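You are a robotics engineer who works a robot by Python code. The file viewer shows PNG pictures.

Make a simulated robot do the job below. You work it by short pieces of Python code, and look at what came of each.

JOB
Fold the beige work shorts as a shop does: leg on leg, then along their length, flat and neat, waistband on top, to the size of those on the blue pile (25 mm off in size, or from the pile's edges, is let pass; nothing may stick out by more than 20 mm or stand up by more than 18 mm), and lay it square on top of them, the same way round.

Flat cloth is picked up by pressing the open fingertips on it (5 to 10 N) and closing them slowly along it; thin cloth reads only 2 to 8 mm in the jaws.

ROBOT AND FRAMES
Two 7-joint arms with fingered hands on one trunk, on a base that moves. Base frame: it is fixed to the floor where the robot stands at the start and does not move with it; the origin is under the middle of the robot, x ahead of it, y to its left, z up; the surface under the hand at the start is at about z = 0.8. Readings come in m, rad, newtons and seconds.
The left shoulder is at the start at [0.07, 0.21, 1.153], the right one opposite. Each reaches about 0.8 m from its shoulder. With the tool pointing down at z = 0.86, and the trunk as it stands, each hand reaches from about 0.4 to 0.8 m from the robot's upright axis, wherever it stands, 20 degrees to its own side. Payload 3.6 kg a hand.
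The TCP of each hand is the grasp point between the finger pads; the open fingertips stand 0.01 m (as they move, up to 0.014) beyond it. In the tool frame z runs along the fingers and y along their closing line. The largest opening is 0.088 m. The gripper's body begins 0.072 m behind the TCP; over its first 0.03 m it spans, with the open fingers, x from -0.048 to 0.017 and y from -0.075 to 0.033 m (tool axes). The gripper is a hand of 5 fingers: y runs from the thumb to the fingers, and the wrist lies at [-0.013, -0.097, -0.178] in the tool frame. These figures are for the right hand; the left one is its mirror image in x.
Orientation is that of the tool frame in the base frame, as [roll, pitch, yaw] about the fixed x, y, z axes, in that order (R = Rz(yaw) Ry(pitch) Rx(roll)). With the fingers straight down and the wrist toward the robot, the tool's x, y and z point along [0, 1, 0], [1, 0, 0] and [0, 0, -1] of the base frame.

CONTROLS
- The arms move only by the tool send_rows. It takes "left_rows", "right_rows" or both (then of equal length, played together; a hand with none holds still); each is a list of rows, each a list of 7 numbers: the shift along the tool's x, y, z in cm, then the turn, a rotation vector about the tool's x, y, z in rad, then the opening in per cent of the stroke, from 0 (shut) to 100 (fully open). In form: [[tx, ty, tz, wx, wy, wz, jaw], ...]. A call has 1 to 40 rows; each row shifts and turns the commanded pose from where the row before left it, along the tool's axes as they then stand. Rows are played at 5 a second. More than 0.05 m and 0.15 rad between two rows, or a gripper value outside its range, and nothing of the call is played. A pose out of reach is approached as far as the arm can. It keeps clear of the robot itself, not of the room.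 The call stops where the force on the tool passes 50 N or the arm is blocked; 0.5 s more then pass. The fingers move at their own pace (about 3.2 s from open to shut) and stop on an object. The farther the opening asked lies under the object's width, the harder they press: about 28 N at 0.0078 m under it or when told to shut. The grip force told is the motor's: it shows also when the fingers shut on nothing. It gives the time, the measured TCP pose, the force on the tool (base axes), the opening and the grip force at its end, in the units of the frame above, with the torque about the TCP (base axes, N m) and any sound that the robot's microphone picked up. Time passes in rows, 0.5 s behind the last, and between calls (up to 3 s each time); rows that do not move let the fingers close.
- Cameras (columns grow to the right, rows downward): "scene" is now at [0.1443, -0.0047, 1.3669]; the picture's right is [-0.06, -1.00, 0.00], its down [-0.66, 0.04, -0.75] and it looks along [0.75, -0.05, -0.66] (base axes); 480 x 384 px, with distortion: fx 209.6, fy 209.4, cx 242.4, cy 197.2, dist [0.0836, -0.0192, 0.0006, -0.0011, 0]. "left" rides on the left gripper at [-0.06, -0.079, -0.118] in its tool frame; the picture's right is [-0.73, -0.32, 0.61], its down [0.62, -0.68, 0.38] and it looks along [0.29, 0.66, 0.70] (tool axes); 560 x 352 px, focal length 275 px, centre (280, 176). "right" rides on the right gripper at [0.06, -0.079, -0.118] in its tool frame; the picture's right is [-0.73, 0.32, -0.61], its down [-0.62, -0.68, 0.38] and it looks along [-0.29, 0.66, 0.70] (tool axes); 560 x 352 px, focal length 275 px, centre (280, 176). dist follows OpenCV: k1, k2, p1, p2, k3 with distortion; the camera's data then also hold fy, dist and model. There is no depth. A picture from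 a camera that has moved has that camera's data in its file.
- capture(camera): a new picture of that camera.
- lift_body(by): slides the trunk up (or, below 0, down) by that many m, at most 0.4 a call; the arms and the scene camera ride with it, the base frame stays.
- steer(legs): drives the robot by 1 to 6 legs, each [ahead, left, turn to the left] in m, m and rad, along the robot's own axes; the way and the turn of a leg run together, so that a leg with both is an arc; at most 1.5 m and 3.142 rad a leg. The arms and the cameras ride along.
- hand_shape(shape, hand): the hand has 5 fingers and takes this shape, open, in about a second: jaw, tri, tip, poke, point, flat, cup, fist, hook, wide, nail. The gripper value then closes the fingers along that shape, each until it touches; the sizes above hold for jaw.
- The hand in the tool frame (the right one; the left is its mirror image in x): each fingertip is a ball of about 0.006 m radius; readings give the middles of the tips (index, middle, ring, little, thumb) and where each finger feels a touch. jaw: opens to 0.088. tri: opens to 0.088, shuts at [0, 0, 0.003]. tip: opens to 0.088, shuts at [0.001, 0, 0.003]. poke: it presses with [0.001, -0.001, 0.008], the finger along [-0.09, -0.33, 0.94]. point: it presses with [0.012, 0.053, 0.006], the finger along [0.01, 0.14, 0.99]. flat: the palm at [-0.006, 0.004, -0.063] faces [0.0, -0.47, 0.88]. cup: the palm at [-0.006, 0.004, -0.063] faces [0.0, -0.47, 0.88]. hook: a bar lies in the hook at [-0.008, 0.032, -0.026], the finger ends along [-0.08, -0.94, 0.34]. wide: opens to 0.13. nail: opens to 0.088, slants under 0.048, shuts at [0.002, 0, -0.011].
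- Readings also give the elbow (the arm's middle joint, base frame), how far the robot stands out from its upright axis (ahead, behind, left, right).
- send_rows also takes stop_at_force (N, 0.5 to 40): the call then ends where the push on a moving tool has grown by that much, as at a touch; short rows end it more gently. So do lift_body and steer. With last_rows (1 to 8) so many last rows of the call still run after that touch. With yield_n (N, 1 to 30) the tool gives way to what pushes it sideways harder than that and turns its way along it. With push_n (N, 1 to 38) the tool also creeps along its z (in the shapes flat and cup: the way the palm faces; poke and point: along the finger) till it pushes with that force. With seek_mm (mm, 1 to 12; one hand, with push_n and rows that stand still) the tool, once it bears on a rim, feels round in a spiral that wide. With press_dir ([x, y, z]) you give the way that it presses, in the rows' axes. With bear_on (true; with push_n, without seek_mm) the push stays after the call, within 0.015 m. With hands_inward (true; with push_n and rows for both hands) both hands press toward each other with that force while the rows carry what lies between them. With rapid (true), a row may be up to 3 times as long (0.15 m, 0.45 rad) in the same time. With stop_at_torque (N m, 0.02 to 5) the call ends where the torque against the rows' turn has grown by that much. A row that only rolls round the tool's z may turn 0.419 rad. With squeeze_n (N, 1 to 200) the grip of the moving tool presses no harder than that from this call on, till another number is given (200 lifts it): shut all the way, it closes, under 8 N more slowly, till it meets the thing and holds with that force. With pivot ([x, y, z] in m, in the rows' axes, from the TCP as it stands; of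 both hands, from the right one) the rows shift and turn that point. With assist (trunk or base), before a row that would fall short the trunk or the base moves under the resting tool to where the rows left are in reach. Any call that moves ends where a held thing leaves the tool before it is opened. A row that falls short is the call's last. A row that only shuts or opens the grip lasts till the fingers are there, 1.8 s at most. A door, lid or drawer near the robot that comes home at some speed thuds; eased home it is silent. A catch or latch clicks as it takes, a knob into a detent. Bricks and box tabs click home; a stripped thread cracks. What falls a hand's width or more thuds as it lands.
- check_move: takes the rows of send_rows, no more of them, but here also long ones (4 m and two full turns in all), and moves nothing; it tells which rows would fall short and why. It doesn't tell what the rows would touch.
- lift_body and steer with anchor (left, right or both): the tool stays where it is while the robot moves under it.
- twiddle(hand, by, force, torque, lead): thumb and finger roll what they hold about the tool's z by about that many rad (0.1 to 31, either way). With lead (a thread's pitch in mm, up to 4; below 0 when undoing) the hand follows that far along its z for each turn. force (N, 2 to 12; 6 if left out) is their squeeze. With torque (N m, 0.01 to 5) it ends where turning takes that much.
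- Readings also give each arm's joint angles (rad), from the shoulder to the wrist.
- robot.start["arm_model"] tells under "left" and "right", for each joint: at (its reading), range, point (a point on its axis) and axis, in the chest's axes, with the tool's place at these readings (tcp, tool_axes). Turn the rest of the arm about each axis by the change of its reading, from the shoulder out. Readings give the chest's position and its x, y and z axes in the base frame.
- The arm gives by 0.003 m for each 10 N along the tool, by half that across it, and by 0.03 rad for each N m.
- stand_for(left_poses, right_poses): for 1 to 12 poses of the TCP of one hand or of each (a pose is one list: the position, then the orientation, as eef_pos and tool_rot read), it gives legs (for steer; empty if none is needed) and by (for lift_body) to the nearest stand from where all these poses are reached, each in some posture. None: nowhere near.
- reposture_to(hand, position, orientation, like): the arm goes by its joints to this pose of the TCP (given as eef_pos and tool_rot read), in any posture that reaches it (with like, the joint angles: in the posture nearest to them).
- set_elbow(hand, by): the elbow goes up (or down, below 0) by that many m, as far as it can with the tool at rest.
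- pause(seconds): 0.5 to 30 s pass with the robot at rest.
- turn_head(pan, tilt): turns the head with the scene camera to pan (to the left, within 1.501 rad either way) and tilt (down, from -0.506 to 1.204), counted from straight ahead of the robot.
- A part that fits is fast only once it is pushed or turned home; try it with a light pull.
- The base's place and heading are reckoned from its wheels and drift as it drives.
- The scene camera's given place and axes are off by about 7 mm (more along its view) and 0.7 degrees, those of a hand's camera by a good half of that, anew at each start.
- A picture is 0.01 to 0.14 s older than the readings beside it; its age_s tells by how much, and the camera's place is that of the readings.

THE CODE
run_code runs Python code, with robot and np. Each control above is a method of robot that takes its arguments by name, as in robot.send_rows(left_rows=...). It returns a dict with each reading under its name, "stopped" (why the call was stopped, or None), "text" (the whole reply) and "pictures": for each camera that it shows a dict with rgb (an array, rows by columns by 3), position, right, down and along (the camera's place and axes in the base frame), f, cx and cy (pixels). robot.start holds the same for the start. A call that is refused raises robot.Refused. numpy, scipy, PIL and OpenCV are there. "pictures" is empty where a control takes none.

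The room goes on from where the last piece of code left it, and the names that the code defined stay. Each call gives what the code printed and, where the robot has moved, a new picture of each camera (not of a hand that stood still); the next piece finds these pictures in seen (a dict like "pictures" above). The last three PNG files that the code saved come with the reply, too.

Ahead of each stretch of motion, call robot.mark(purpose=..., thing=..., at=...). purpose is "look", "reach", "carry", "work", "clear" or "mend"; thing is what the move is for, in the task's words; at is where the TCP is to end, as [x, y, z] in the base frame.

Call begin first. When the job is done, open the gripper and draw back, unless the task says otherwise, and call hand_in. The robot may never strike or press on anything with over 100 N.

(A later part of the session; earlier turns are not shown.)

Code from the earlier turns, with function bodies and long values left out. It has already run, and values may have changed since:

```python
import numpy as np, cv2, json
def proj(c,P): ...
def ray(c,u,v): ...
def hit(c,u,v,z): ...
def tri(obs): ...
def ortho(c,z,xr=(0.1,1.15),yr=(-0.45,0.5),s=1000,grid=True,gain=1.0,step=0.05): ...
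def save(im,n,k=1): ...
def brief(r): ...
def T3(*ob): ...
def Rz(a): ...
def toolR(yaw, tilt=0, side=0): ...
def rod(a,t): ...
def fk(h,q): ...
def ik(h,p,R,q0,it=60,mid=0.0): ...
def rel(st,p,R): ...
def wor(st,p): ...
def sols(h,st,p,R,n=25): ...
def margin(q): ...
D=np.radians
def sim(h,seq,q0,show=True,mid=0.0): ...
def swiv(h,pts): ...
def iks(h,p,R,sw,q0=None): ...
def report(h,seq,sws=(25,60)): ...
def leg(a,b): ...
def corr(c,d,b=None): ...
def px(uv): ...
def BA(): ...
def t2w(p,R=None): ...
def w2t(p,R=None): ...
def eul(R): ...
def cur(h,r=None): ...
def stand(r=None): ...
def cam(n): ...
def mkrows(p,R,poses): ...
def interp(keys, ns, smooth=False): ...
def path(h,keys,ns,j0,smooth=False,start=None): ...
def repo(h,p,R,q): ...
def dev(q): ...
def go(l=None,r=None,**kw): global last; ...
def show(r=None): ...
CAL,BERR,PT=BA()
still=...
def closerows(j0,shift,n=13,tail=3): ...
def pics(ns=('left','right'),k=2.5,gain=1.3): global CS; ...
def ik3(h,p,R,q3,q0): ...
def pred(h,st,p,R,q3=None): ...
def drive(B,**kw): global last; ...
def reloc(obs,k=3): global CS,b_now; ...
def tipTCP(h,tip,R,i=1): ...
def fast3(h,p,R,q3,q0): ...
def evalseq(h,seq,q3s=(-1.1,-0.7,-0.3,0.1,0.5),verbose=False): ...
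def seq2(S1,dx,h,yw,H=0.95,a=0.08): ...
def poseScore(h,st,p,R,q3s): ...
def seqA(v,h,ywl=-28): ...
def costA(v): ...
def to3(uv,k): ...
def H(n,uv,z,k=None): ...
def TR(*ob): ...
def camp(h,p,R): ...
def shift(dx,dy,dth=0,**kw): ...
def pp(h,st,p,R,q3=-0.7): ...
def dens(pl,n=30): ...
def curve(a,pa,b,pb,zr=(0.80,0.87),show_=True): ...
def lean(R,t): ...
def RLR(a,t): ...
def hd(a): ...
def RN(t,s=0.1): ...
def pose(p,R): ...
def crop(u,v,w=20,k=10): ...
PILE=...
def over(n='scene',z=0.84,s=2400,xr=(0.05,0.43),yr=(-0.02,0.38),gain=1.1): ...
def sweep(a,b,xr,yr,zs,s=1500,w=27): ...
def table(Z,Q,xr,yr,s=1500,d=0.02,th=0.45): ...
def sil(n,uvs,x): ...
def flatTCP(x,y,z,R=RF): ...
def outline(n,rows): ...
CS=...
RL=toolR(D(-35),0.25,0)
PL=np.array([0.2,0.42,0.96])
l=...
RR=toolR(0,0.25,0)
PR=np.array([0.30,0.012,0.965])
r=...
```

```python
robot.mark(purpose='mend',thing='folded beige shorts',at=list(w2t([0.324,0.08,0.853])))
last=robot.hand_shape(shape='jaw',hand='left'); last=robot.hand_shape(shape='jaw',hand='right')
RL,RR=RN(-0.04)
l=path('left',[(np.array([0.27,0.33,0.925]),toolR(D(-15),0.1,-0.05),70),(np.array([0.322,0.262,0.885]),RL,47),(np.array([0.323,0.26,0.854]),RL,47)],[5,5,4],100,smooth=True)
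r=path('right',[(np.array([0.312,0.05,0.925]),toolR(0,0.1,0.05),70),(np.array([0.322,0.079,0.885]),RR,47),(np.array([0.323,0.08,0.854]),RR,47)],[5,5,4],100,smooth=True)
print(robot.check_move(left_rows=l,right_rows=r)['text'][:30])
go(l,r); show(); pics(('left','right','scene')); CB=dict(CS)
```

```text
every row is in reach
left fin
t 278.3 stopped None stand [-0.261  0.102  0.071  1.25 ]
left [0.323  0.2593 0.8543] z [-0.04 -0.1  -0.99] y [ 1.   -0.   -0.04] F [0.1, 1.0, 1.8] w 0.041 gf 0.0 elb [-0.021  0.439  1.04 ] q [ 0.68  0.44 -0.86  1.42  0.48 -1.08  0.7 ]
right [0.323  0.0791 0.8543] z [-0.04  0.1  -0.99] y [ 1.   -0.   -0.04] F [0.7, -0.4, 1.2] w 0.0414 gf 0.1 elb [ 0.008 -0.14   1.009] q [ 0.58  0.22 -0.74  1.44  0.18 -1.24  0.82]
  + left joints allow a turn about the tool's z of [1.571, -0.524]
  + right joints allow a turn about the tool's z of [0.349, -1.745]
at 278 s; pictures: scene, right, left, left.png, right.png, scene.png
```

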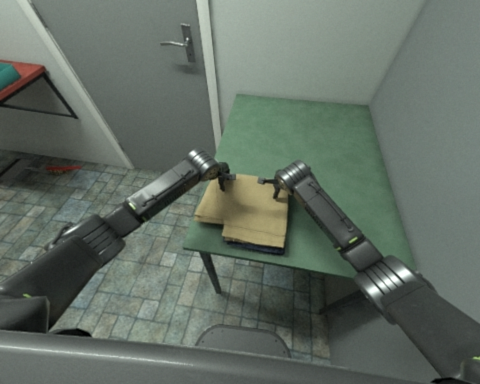

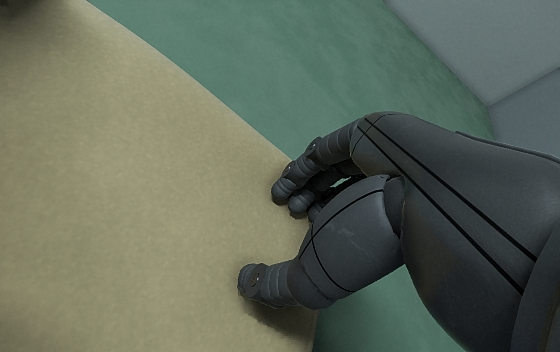

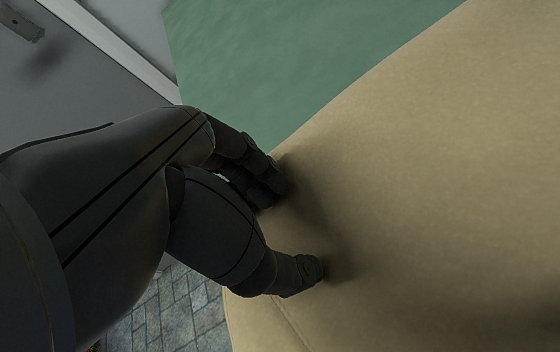

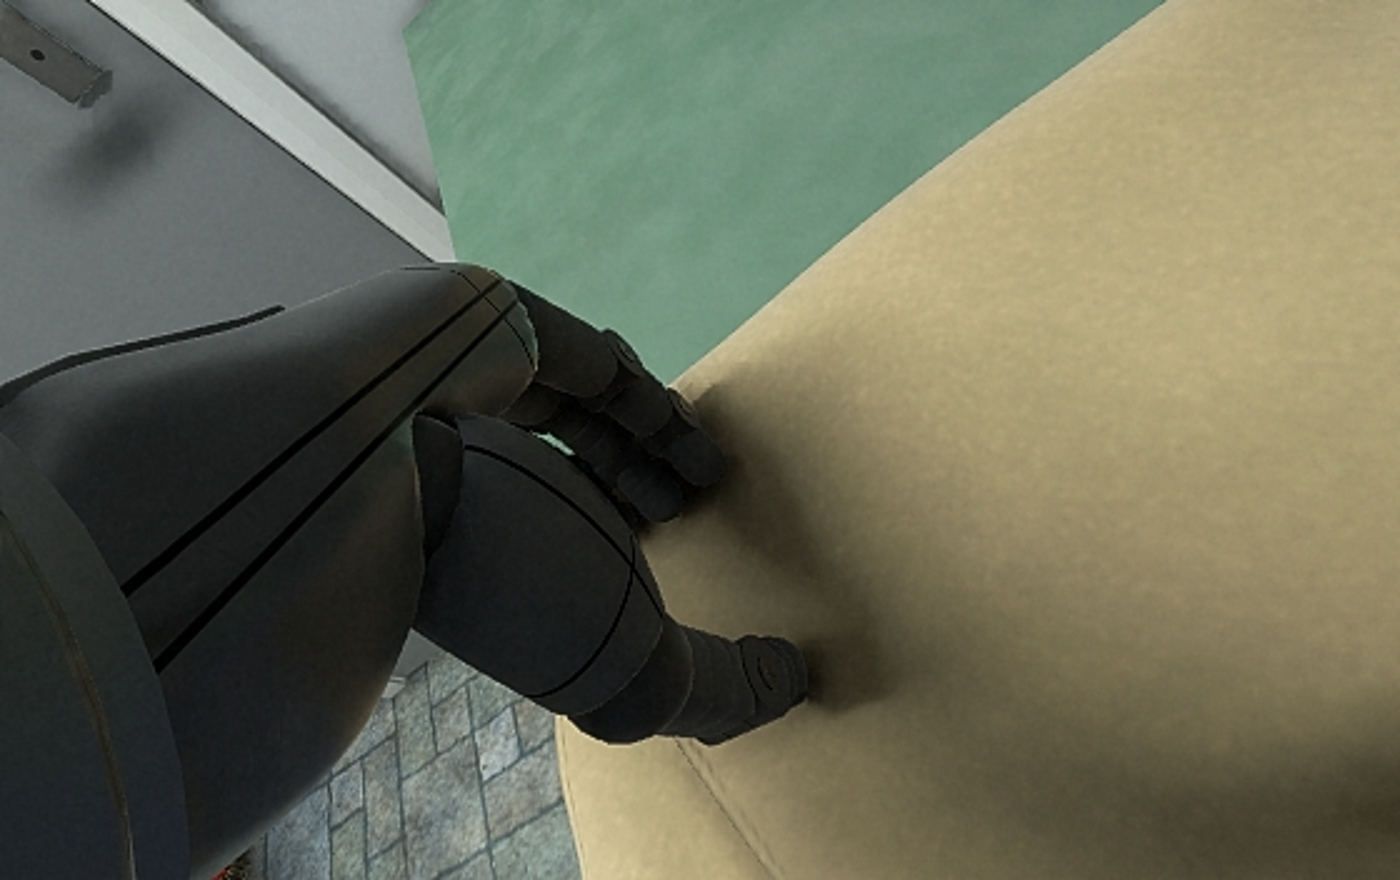

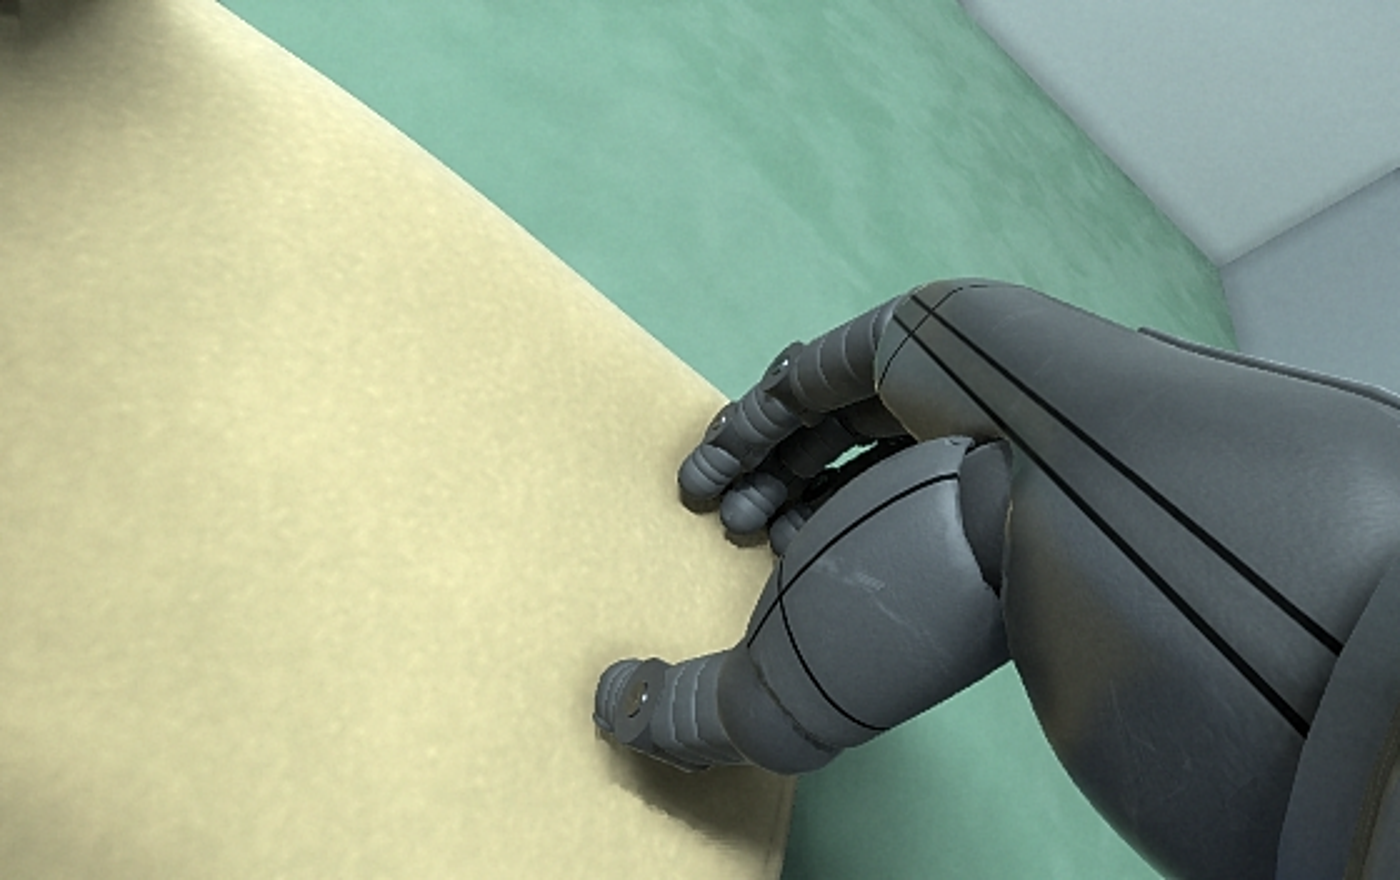

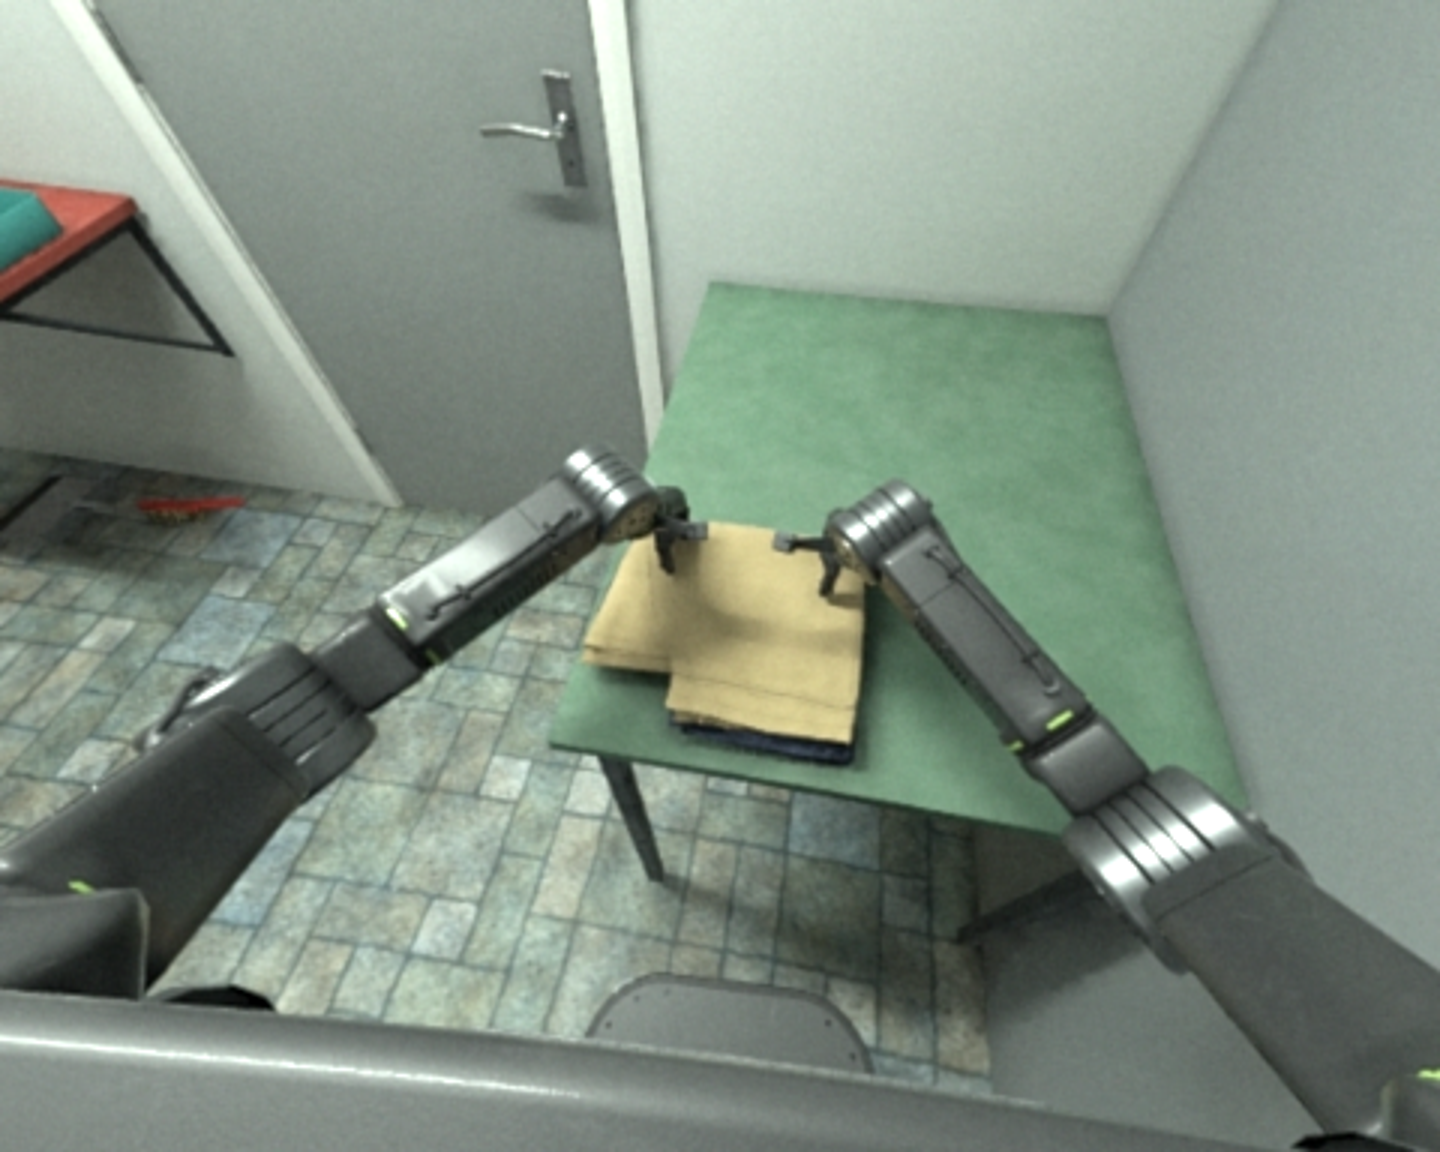

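```python
pl,Rl=cur('left'); pr,Rr=cur('right')
robot.mark(purpose='mend',thing='folded beige shorts',at=list(w2t([0.34,0.08,0.848])))
n=8
l=still(6,47)+[list(Rl.T@np.array([1.6/n,0,0]))+[0,0,0,47]]*n
r=still(6,47)+[list(Rr.T@np.array([1.6/n,0,0]))+[0,0,0,47]]*n
go(l,r,push_n=14); show(); pics(('left','right'))
a=over(z=0.835,s=1600); keep=CS; CS=CB; b=over(z=0.835,s=1600); CS=keep
save(np.hstack([b,a]),'o_scene.png')
```

```text
t 281.8 stopped None stand [-0.268  0.101  0.071  1.25 ]
left [0.3355 0.2576 0.8486] z [-0.03 -0.1  -0.99] y [ 1.   -0.   -0.03] F [-6.2, 0.8, 13.7] w 0.0419 gf 0.0 elb [-0.011  0.425  1.042] q [ 0.71  0.39 -0.87  1.31  0.48 -1.03  0.66]
right [0.3348 0.0808 0.8491] z [-0.03  0.1  -0.99] y [ 1.   -0.   -0.03] F [-8.0, -0.2, 13.6] w 0.0407 gf 0.1 elb [ 0.016 -0.13   1.014] q [ 0.62  0.19 -0.74  1.34  0.18 -1.18  0.8 ]
  + left joints allow a turn about the tool's z of [1.222, -0.698]
  + right joints allow a turn about the tool's z of [0.524, -1.571]
at 282 s; pictures: scene, right, left, left.png, right.png, o_scene.png
```

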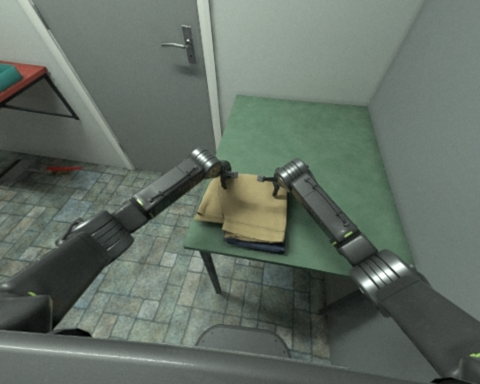

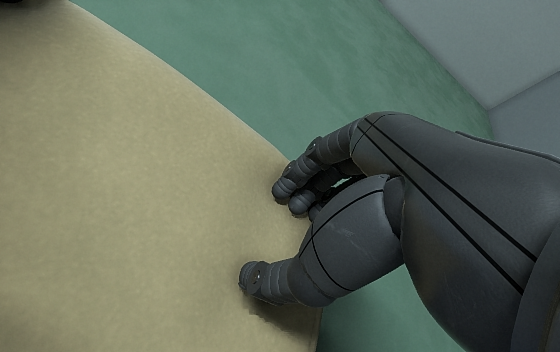

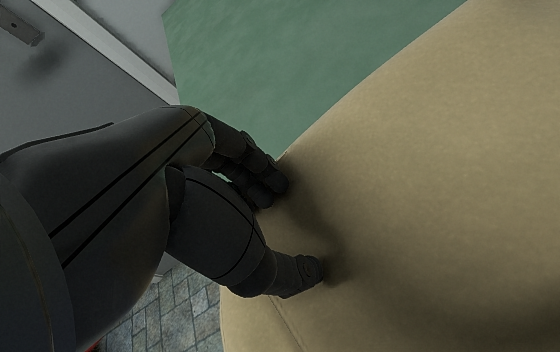

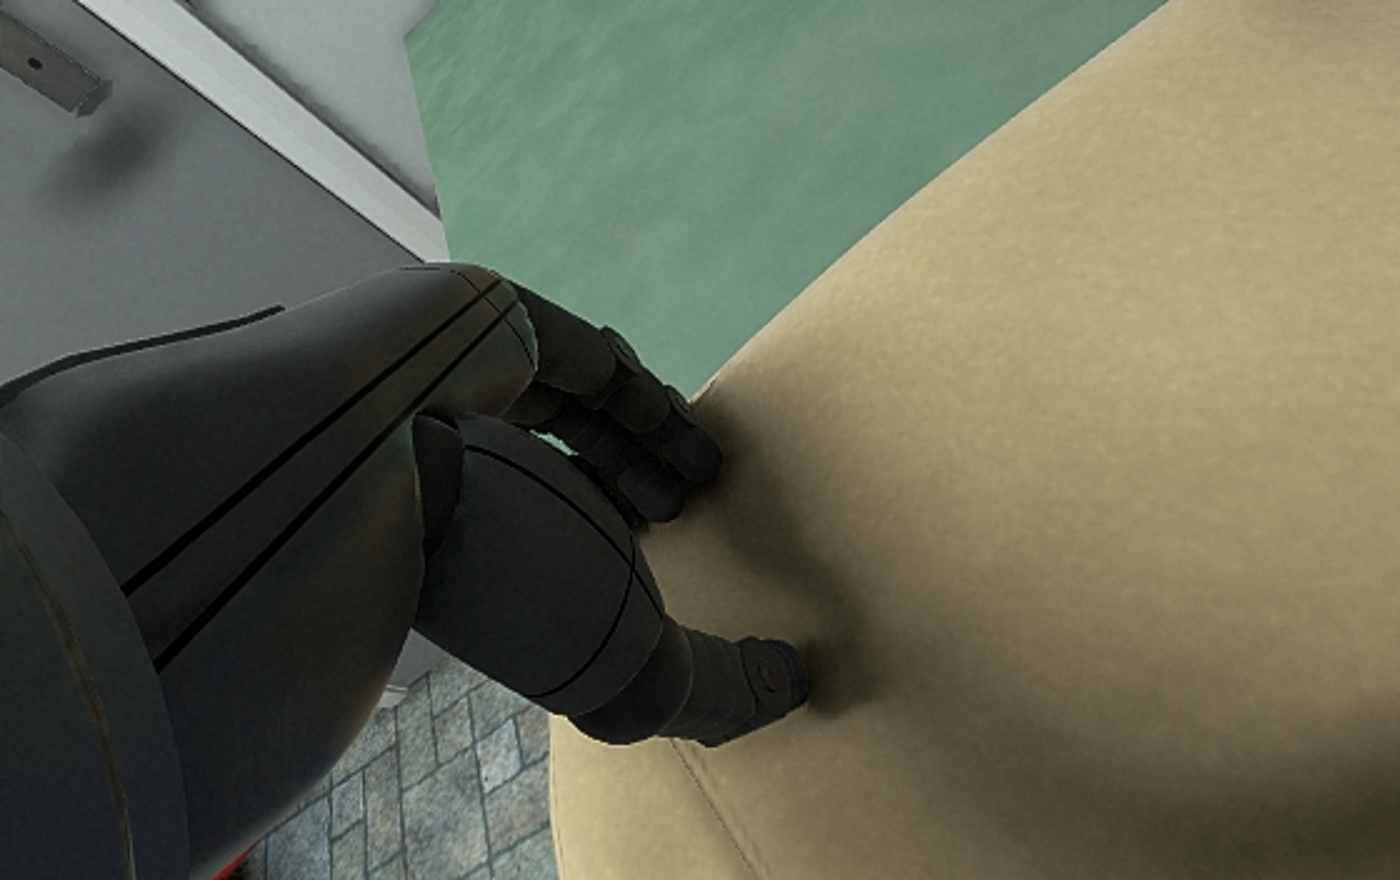

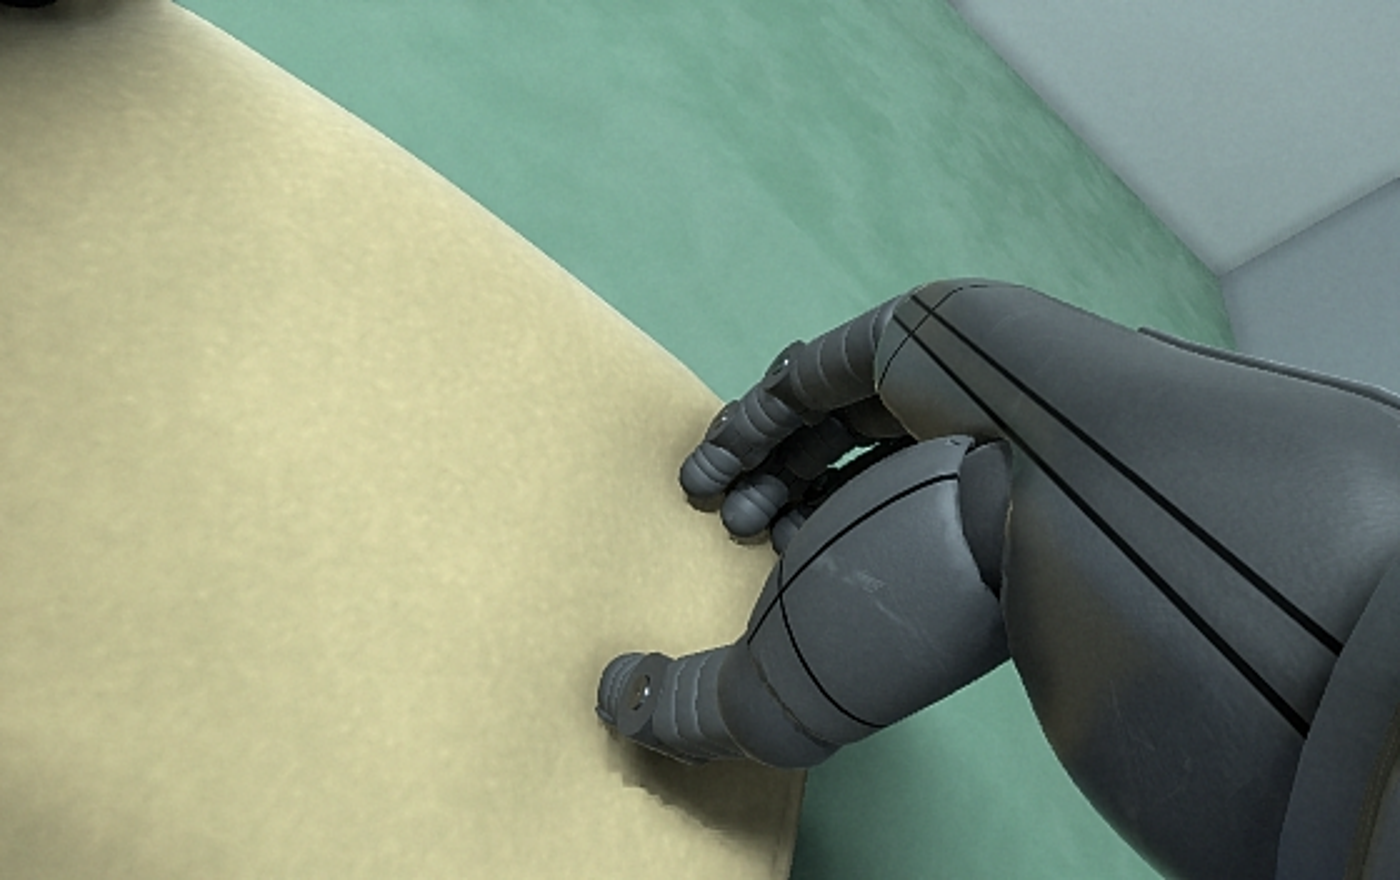

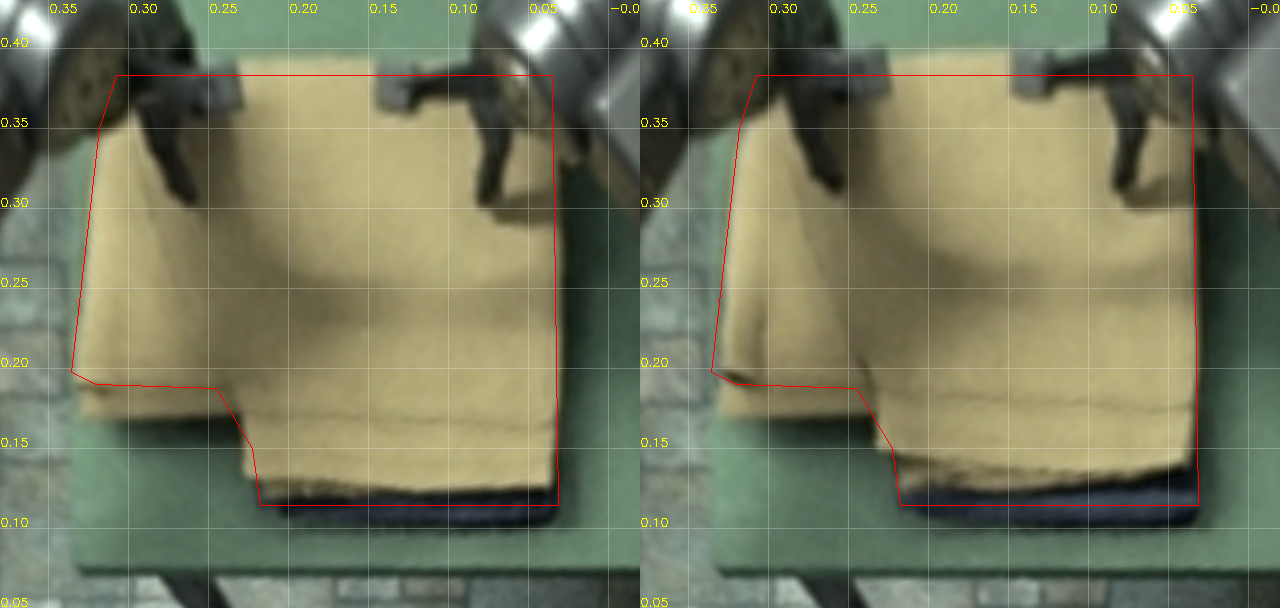

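```python
print(PILE)
pics(['scene','left','right'])
```

```text
[[0.383 0.035]
 [0.383 0.307]
 [0.35  0.318]
 [0.197 0.335]
 [0.19  0.32 ]
 [0.187 0.245]
 [0.15  0.222]
 [0.114 0.217]
 [0.114 0.031]
 [0.383 0.035]]
at 282 s; pictures: scene.png, left.png, right.png
```

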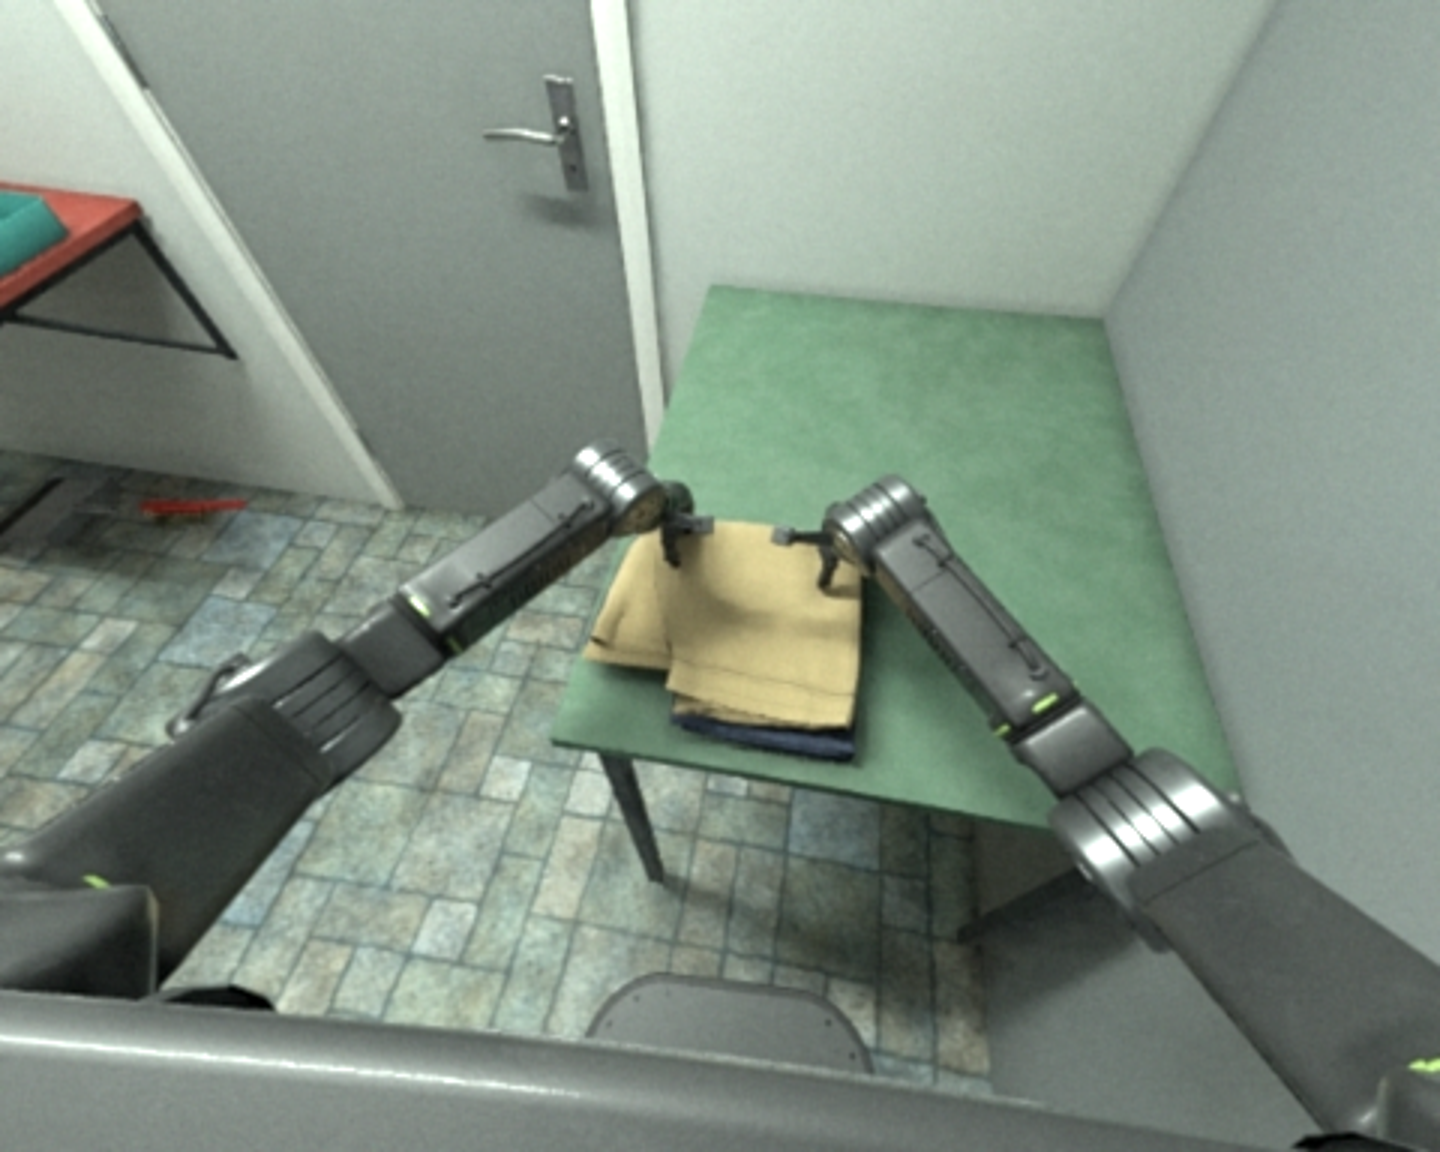

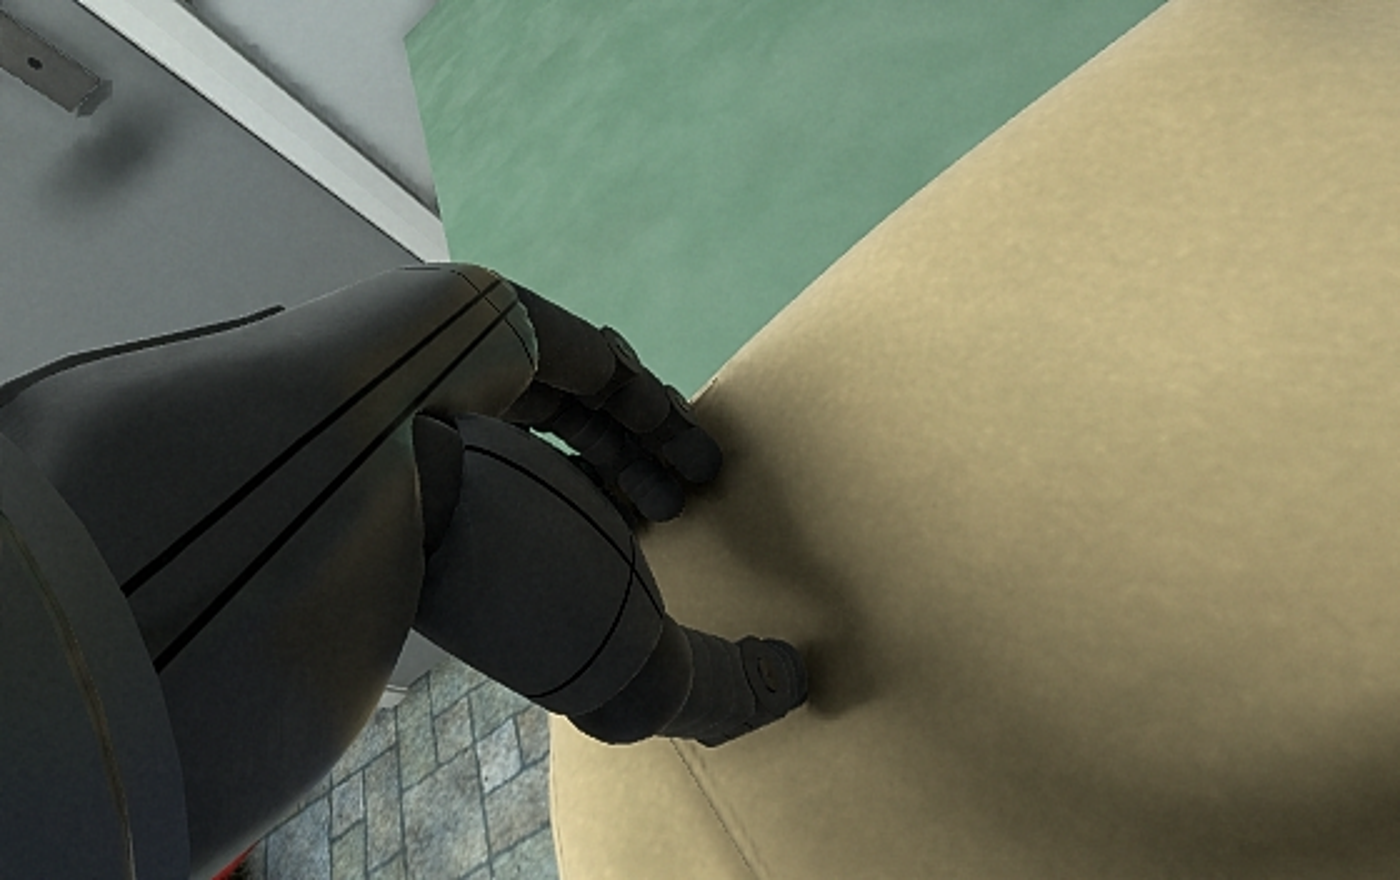

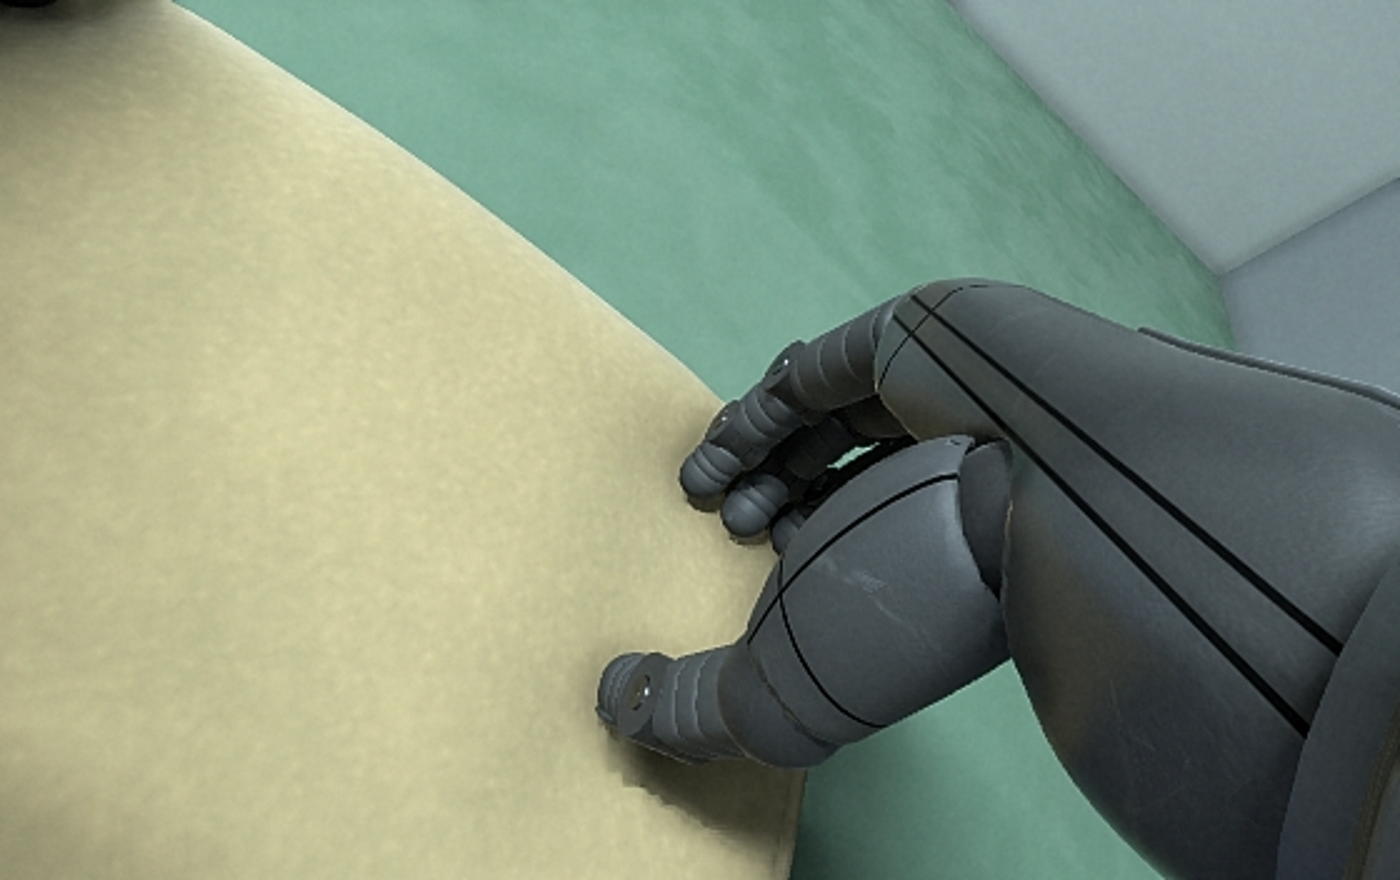

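```python
from PIL import Image
im=over('scene',0.835); Image.fromarray(im).save('o1.png')
CSn=CS; CS=CB; im=over('scene',0.835); Image.fromarray(im).save('o0.png'); CS=CSn
c=CS['scene']['rgb'][160:265,180:305]
Image.fromarray(c).resize((125*9,105*9),Image.BICUBIC).save('crop.png')
show()
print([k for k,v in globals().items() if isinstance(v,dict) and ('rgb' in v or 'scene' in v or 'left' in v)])
```

```text
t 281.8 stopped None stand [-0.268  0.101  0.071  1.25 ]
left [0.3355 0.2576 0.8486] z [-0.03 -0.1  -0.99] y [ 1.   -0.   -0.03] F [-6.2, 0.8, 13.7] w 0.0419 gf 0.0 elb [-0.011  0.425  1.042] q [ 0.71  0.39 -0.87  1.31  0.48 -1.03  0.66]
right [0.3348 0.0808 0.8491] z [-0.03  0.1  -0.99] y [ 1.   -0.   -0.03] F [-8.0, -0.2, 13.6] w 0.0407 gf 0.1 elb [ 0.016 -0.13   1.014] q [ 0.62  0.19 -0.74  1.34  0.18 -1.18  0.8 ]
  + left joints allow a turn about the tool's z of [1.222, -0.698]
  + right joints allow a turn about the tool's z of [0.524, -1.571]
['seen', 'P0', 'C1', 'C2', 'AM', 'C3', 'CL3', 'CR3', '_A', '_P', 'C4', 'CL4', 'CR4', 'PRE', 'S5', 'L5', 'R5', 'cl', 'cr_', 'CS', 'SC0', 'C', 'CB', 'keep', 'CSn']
at 282 s; pictures: o1.png, o0.png, crop.png
```

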